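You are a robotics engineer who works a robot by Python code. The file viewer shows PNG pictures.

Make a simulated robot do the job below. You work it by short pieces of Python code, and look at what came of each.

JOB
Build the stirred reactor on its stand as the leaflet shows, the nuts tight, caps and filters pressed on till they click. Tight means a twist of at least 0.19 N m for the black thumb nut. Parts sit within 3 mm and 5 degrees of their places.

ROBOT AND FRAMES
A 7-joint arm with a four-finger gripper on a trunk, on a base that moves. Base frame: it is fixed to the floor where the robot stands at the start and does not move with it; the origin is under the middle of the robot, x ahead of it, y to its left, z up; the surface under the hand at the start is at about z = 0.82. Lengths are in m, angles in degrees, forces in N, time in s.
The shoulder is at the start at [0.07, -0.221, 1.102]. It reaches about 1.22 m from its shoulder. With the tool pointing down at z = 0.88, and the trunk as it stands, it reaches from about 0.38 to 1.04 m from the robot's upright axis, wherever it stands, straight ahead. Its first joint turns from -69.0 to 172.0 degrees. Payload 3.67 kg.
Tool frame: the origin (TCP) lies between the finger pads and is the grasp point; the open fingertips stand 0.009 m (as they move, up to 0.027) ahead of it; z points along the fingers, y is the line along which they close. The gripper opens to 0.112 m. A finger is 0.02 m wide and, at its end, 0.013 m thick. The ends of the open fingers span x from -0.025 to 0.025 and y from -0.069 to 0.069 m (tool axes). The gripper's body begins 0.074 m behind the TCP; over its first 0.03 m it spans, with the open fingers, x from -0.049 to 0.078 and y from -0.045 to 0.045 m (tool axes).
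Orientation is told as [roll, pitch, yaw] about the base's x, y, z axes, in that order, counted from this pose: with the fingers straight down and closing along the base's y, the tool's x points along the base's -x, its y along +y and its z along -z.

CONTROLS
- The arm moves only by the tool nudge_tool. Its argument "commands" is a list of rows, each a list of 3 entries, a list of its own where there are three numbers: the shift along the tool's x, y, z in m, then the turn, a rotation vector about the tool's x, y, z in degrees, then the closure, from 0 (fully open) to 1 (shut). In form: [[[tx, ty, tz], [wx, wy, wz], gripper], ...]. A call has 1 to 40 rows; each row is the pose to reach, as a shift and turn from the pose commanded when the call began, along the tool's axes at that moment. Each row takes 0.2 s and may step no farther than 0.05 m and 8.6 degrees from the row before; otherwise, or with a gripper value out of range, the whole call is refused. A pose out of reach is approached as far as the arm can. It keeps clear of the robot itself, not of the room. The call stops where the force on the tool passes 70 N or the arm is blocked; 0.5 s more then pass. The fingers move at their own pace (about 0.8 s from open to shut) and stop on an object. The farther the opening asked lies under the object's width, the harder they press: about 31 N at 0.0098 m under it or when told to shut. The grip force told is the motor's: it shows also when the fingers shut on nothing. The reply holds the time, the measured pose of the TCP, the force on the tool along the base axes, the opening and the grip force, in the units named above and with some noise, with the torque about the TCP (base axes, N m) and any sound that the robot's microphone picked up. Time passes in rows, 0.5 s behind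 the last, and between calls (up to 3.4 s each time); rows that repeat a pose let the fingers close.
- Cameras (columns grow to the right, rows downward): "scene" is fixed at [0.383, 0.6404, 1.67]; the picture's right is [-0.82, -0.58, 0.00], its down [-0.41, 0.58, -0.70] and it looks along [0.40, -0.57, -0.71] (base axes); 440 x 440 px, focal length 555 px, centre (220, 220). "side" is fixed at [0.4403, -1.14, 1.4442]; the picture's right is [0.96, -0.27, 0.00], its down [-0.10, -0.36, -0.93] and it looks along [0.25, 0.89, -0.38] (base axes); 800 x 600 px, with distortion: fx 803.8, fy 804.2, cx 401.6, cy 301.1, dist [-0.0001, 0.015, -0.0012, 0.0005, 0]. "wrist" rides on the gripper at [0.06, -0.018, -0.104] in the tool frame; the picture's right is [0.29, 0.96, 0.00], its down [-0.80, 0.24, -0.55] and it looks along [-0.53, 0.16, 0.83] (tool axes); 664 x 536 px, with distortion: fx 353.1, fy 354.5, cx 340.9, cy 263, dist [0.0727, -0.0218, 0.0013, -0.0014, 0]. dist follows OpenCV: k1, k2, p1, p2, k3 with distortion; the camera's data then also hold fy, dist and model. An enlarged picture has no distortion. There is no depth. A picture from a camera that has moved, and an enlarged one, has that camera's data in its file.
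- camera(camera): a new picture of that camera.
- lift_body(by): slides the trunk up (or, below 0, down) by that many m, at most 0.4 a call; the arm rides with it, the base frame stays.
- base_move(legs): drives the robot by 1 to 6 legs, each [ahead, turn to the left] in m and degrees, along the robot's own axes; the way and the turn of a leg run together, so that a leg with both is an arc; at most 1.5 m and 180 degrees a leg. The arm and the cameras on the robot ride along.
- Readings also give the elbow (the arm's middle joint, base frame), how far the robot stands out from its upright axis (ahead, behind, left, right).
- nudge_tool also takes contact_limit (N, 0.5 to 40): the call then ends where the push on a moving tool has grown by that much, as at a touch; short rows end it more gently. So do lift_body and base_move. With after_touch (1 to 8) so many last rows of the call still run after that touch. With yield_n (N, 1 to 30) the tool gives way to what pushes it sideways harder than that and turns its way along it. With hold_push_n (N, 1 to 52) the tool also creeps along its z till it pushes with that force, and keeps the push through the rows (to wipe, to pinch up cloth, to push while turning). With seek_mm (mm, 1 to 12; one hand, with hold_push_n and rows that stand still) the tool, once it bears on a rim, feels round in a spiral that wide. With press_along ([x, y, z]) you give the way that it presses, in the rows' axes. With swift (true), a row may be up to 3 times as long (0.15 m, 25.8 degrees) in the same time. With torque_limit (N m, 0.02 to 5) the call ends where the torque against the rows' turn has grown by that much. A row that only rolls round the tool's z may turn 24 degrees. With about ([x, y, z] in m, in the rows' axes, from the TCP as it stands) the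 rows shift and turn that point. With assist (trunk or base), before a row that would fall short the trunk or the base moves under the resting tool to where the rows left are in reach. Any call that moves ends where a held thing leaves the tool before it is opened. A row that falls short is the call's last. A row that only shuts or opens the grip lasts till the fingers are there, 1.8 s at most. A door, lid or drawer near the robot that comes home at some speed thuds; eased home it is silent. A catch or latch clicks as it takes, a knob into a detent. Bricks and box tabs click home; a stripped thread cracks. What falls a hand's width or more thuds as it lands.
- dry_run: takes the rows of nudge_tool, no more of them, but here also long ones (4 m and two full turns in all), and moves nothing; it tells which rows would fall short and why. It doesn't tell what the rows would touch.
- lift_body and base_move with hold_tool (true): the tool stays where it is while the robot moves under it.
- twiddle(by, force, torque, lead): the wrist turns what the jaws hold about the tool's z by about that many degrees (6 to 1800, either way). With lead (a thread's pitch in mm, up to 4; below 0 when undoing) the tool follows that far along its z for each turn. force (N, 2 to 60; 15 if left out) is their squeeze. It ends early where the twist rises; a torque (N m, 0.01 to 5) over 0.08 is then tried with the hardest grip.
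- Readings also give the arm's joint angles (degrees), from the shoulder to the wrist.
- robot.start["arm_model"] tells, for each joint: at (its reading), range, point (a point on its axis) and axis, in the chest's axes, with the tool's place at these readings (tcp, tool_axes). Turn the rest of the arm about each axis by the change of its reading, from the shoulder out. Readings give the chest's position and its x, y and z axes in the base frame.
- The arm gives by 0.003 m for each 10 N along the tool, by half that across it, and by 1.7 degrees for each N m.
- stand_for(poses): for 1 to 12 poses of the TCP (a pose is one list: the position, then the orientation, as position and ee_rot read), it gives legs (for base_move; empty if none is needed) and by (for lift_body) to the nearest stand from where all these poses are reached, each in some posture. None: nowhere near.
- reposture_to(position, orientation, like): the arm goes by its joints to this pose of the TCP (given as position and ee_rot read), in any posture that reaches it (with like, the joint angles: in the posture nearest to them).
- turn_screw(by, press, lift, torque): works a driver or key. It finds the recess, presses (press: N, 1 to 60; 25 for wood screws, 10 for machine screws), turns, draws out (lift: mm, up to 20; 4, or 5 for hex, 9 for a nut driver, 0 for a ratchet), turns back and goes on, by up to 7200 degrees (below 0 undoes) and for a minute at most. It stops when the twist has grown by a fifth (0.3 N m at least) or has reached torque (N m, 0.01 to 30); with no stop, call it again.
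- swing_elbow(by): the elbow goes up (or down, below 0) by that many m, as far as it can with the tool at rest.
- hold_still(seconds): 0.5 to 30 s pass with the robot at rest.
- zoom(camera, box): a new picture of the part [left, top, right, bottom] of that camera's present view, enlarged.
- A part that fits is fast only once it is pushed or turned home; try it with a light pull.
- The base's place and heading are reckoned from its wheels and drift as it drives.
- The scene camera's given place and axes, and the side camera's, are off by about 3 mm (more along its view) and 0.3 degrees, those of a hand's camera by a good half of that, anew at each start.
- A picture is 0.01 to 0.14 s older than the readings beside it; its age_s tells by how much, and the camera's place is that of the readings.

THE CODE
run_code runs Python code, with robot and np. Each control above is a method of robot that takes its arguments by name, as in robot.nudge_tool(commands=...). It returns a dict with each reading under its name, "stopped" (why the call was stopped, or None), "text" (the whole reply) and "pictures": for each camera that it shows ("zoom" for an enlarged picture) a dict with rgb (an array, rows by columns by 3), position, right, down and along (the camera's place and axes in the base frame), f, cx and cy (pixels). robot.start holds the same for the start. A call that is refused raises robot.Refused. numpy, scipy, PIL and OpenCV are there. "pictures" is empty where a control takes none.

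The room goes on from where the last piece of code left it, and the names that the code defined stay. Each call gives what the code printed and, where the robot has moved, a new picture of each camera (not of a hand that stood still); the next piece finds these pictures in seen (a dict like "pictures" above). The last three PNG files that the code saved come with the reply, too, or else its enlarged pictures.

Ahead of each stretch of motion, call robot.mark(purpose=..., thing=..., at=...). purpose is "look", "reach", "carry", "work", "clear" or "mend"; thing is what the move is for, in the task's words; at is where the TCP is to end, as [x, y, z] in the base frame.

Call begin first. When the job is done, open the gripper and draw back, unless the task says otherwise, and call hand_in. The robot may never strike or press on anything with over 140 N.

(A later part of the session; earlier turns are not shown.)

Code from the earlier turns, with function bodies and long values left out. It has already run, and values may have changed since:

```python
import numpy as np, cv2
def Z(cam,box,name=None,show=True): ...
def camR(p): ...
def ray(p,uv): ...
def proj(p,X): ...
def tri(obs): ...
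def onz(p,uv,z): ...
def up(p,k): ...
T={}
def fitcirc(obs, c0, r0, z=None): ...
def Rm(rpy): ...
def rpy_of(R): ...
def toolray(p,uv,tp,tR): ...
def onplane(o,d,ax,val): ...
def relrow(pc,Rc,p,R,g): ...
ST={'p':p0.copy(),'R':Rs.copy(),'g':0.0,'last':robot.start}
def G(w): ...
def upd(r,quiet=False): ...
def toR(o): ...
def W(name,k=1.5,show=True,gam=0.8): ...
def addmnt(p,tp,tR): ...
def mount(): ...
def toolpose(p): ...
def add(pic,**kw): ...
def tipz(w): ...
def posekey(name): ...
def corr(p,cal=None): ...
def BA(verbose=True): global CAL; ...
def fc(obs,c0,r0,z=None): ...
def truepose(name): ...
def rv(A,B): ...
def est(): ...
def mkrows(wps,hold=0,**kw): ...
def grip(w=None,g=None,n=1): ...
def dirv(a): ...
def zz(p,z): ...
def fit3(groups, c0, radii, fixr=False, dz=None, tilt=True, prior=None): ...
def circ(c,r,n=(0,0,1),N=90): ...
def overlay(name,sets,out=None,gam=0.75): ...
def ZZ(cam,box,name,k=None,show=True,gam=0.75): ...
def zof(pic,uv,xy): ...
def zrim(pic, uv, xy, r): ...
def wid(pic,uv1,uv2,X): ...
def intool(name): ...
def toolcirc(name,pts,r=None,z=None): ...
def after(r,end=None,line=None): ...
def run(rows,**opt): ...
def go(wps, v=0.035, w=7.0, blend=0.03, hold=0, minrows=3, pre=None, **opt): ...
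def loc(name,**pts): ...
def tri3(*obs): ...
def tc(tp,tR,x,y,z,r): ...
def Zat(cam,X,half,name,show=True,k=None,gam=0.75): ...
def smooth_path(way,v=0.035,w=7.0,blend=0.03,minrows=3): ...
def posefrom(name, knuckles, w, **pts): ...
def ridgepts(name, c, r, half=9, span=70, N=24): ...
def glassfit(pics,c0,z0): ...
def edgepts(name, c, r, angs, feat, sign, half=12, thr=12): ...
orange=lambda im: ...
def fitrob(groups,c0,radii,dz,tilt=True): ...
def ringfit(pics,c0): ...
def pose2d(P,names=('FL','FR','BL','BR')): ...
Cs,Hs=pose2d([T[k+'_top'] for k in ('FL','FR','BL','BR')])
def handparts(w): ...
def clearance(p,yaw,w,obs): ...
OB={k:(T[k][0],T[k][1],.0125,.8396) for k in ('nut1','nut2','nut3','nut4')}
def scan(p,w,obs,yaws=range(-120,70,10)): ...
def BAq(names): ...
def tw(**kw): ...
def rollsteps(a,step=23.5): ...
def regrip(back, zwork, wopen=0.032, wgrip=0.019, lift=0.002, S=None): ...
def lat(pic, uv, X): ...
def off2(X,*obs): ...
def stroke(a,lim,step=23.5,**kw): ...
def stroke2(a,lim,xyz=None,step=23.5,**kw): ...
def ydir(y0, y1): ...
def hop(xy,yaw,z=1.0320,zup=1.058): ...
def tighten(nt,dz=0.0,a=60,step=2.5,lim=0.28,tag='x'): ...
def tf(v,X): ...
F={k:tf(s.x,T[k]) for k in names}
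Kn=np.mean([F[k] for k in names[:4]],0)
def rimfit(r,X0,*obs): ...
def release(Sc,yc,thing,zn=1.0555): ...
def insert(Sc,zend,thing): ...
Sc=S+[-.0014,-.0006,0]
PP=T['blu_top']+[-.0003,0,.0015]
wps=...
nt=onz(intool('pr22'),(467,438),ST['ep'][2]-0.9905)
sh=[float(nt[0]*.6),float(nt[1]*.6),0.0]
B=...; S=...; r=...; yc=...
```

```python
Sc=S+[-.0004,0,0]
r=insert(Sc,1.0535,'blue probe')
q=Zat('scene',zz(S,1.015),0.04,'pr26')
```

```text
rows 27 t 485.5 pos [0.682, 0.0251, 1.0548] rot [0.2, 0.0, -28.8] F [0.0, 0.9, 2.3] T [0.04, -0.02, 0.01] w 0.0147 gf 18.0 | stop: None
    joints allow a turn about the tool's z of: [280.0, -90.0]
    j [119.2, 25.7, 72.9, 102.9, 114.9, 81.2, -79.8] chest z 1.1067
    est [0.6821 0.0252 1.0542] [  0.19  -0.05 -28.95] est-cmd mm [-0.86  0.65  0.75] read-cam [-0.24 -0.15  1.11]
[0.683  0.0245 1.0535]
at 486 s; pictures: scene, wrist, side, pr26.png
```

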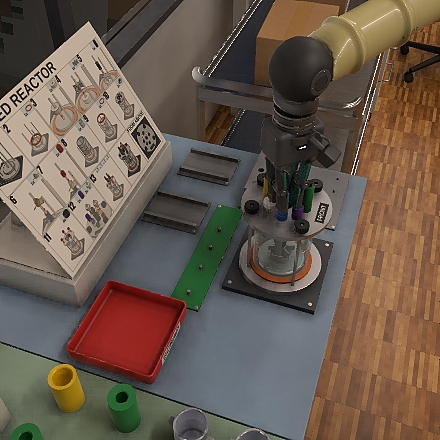

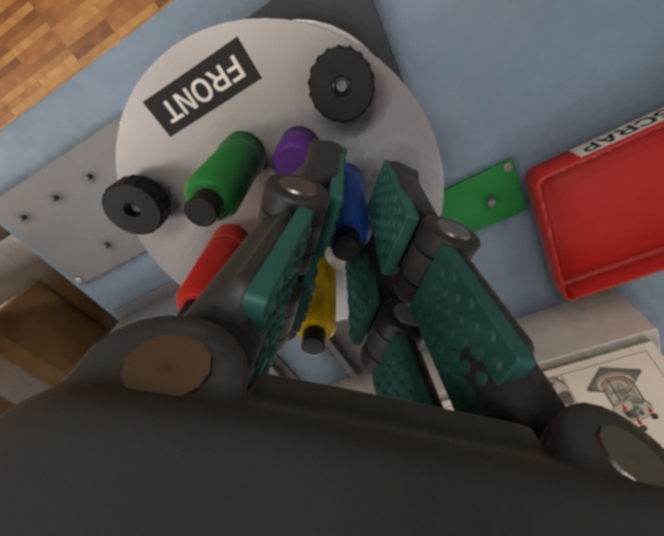

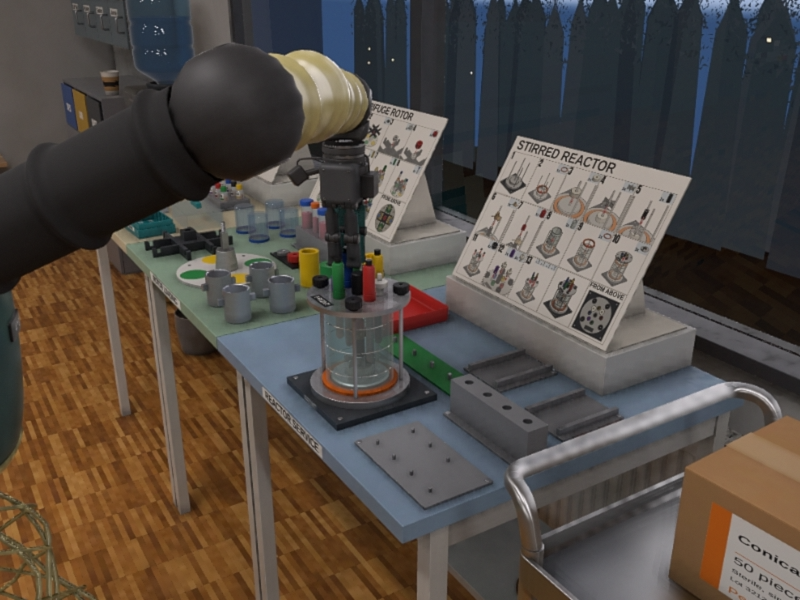

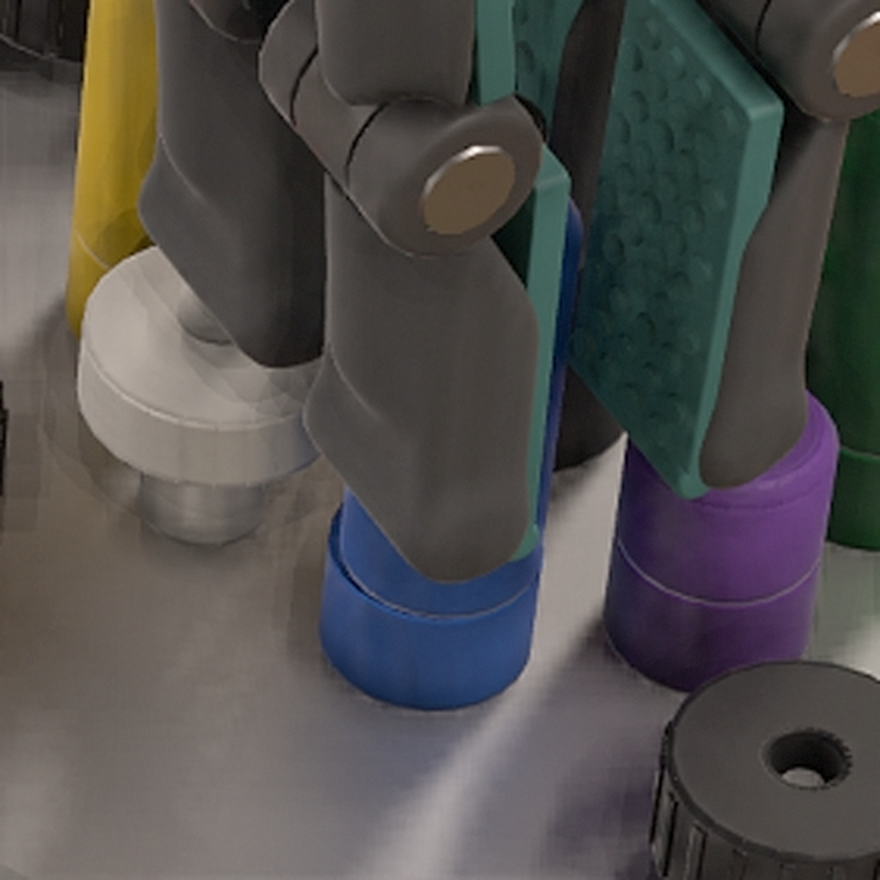

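```python
r=release(Sc,yc,'blue probe',zn=1.0540)
E=np.array([0.56,-0.04,1.20])
robot.mark(purpose='clear',thing='stirred reactor',at=[float(x) for x in E])
r=go([(zz(Sc,1.125),yc,None),([0.63,0.0,1.17],yc,G(.07)),(E,yc,0.0)],v=0.03,blend=0.025)
q=Zat('side',zz(Cs,0.94),0.17,'end1')
q=Zat('scene',zz(Cs,0.96),0.125,'end2')
W('end3')
```

```text
rows 5 t 487.2 pos [0.6826, 0.0246, 1.0941] rot [0.3, 0.0, -28.8] F [-0.2, 0.7, -0.1] T [-0.01, 0.0, -0.02] w 0.0279 gf 0.1 | stop: None
    joints allow a turn about the tool's z of: [280.0, -90.0]
    j [121.2, 25.7, 74.4, 101.3, 117.2, 83.8, -80.9] chest z 1.1067
    est [0.6824 0.0244 1.0939] [  0.17   0.02 -28.94] est-cmd mm [-0.57 -0.14  0.91] read-cam [0.39 0.42 0.38]
rows 11 t 489.8 pos [0.561, -0.038, 1.2013] rot [-0.1, 0.0, -28.8] F [0.4, 0.1, -0.3] T [0.0, 0.0, -0.02] w 0.1118 gf 0.0 | stop: None
    joints allow a turn about the tool's z of: [280.0, -110.0]
    j [131.5, 35.3, 79.6, 113.2, 126.4, 90.7, -76.2] chest z 1.1067
    est [ 0.5607 -0.038   1.2017] [ -0.22  -0.07 -28.98] est-cmd mm [0.7  1.97 1.69] read-cam [ 0.6   0.06 -0.79]
at 490 s; pictures: scene, wrist, side, end1.png, end2.png, end3.png
```

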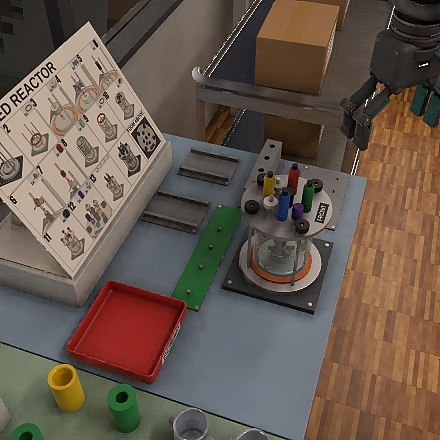

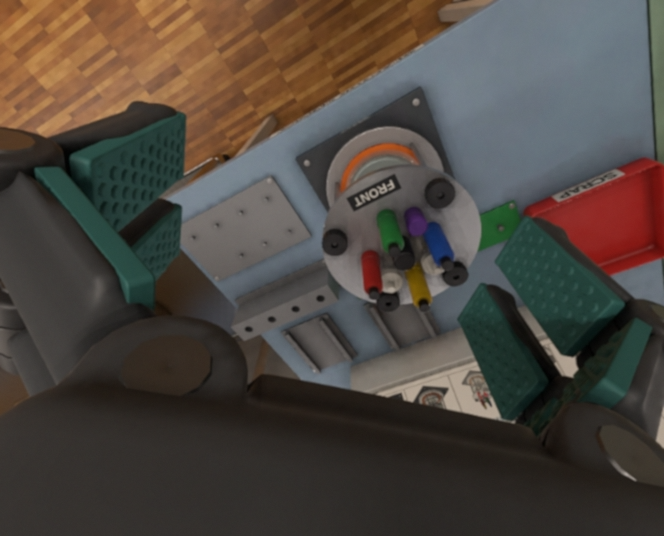

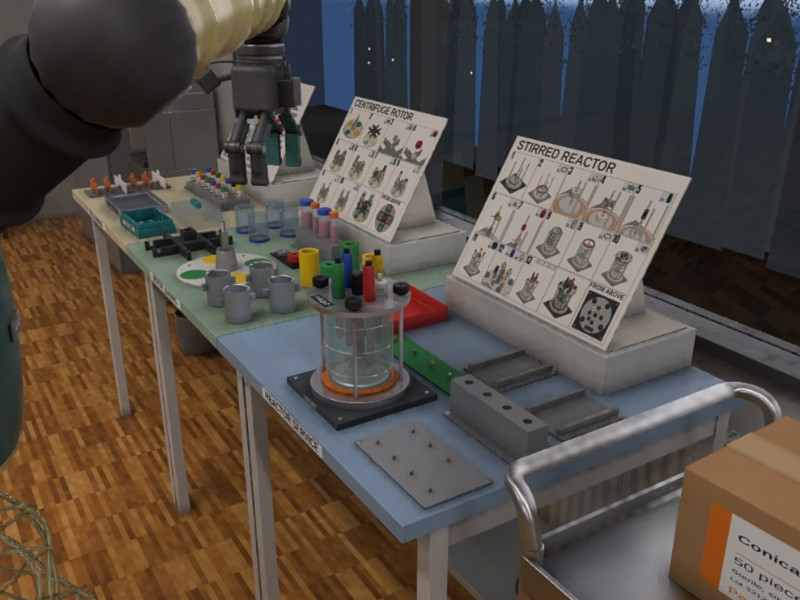

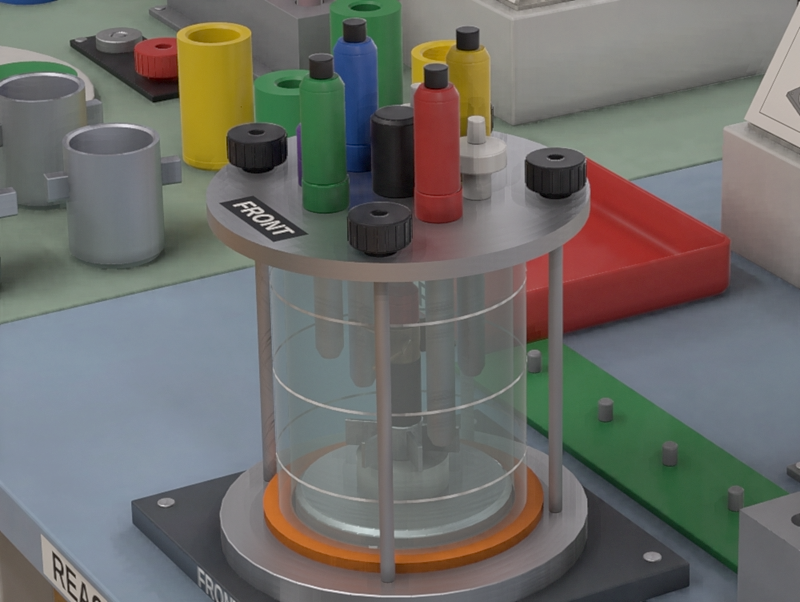

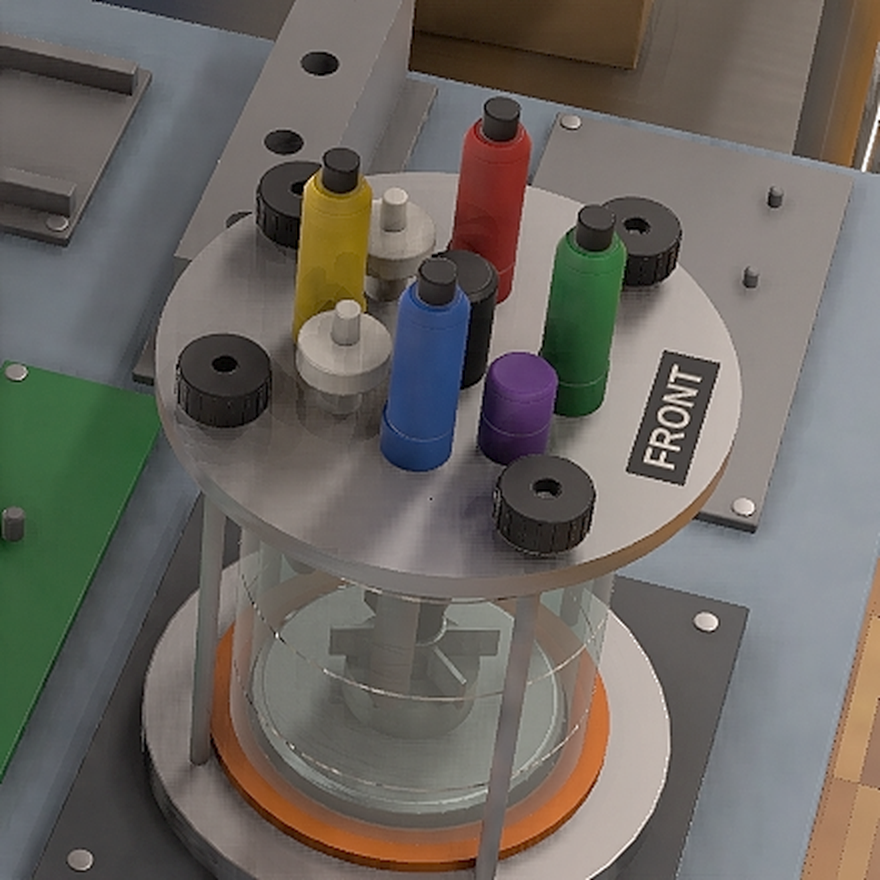

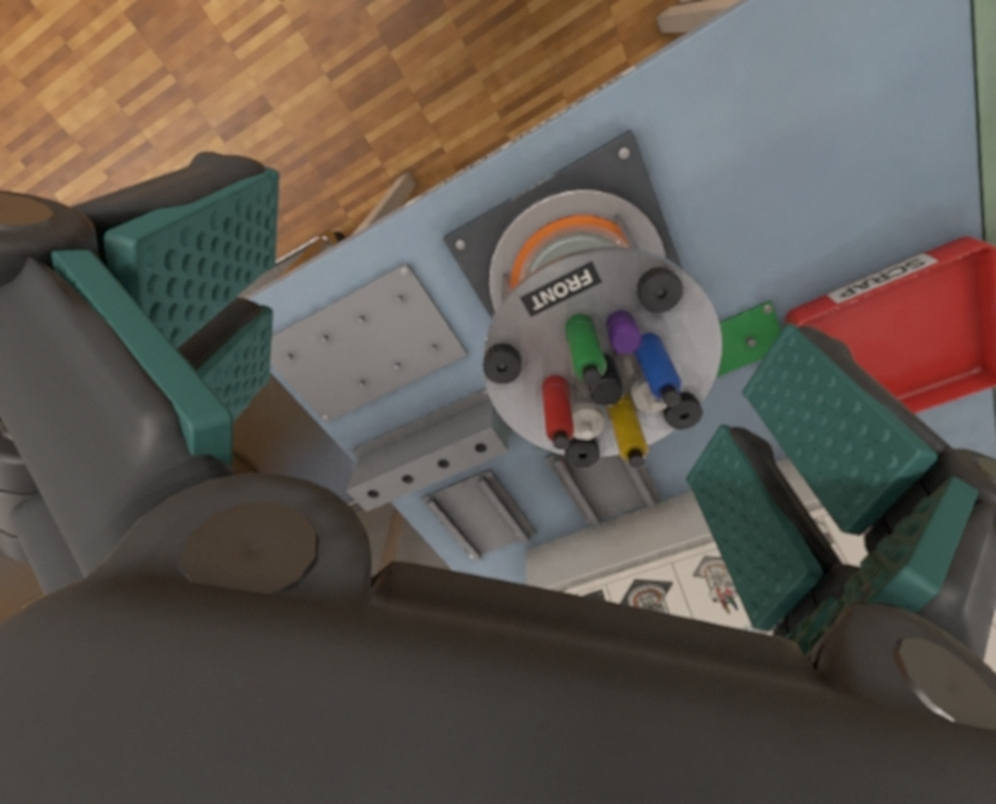

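```python
for k,a,b in (('Lg',(321,57),(597,215)),('Lb',(354,22),(438,270)),('Lr',(436,67),(502,108)),('Ly',(467,30),(342,158)),('LpR',(477,118),(395,196))):
    X=tri3(('end1',a),('end2',b)); print('   ',k,'off axis mm',np.round((X-F[k])[:2]*1000,1))
print('cap top',zof('end2',(522,374),F['LpP']),'left filter top',zof('end2',(348,308),F['LpL']))
q=Zat('side',zz(Cs,0.975),0.1,'end4',show=False)
overlay('end4',[circ(zz(Kn,0.9903),0.080,N=120)],'t_o1')
print('lid centre - stand centre mm',np.round((Kn[:2]-np.array(Cs[:2]))*1000,1))
```

```text
tri [ 0.6596 -0.0173  1.0545] [0.06, 0.06]
    Lg off axis mm [-0.1 -0.2]
tri [0.6824 0.0247 1.0541] [0.21, 0.21]
    Lb off axis mm [-1.   0.2]
tri [ 0.7015 -0.0409  1.0541] [0.02, 0.02]
    Lr off axis mm [-0.7 -0.3]
tri [0.7253 0.0017 1.0541] [0.24, 0.24]
    Ly off axis mm [0.1 0.3]
tri [ 0.7222 -0.0242  1.0243] [0.23, 0.23]
    LpR off axis mm [ 0.  -0.2]
cap top 1.0157798014796424 left filter top 1.024538929312166
lid centre - stand centre mm [0.7 0.7]
at 490 s; pictures: t_o1.png
```

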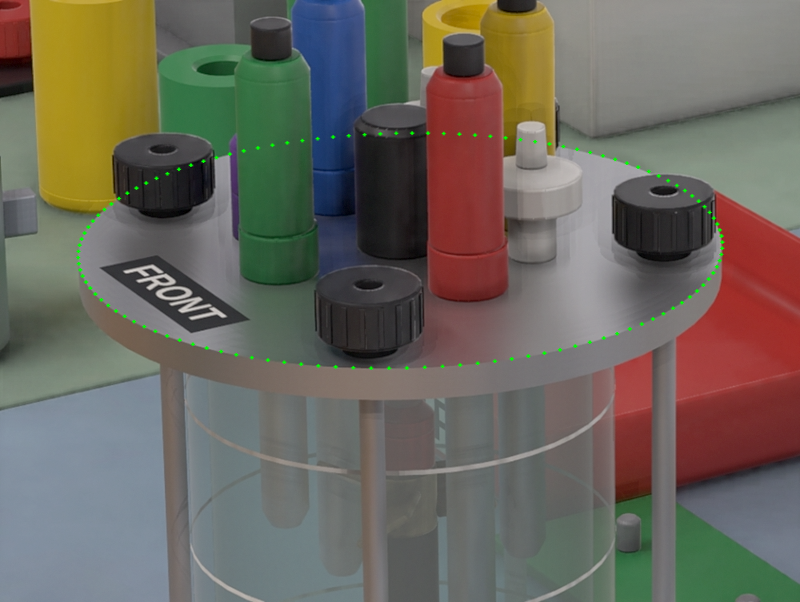

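Request:
hand_in()

```text
Handed in.
```

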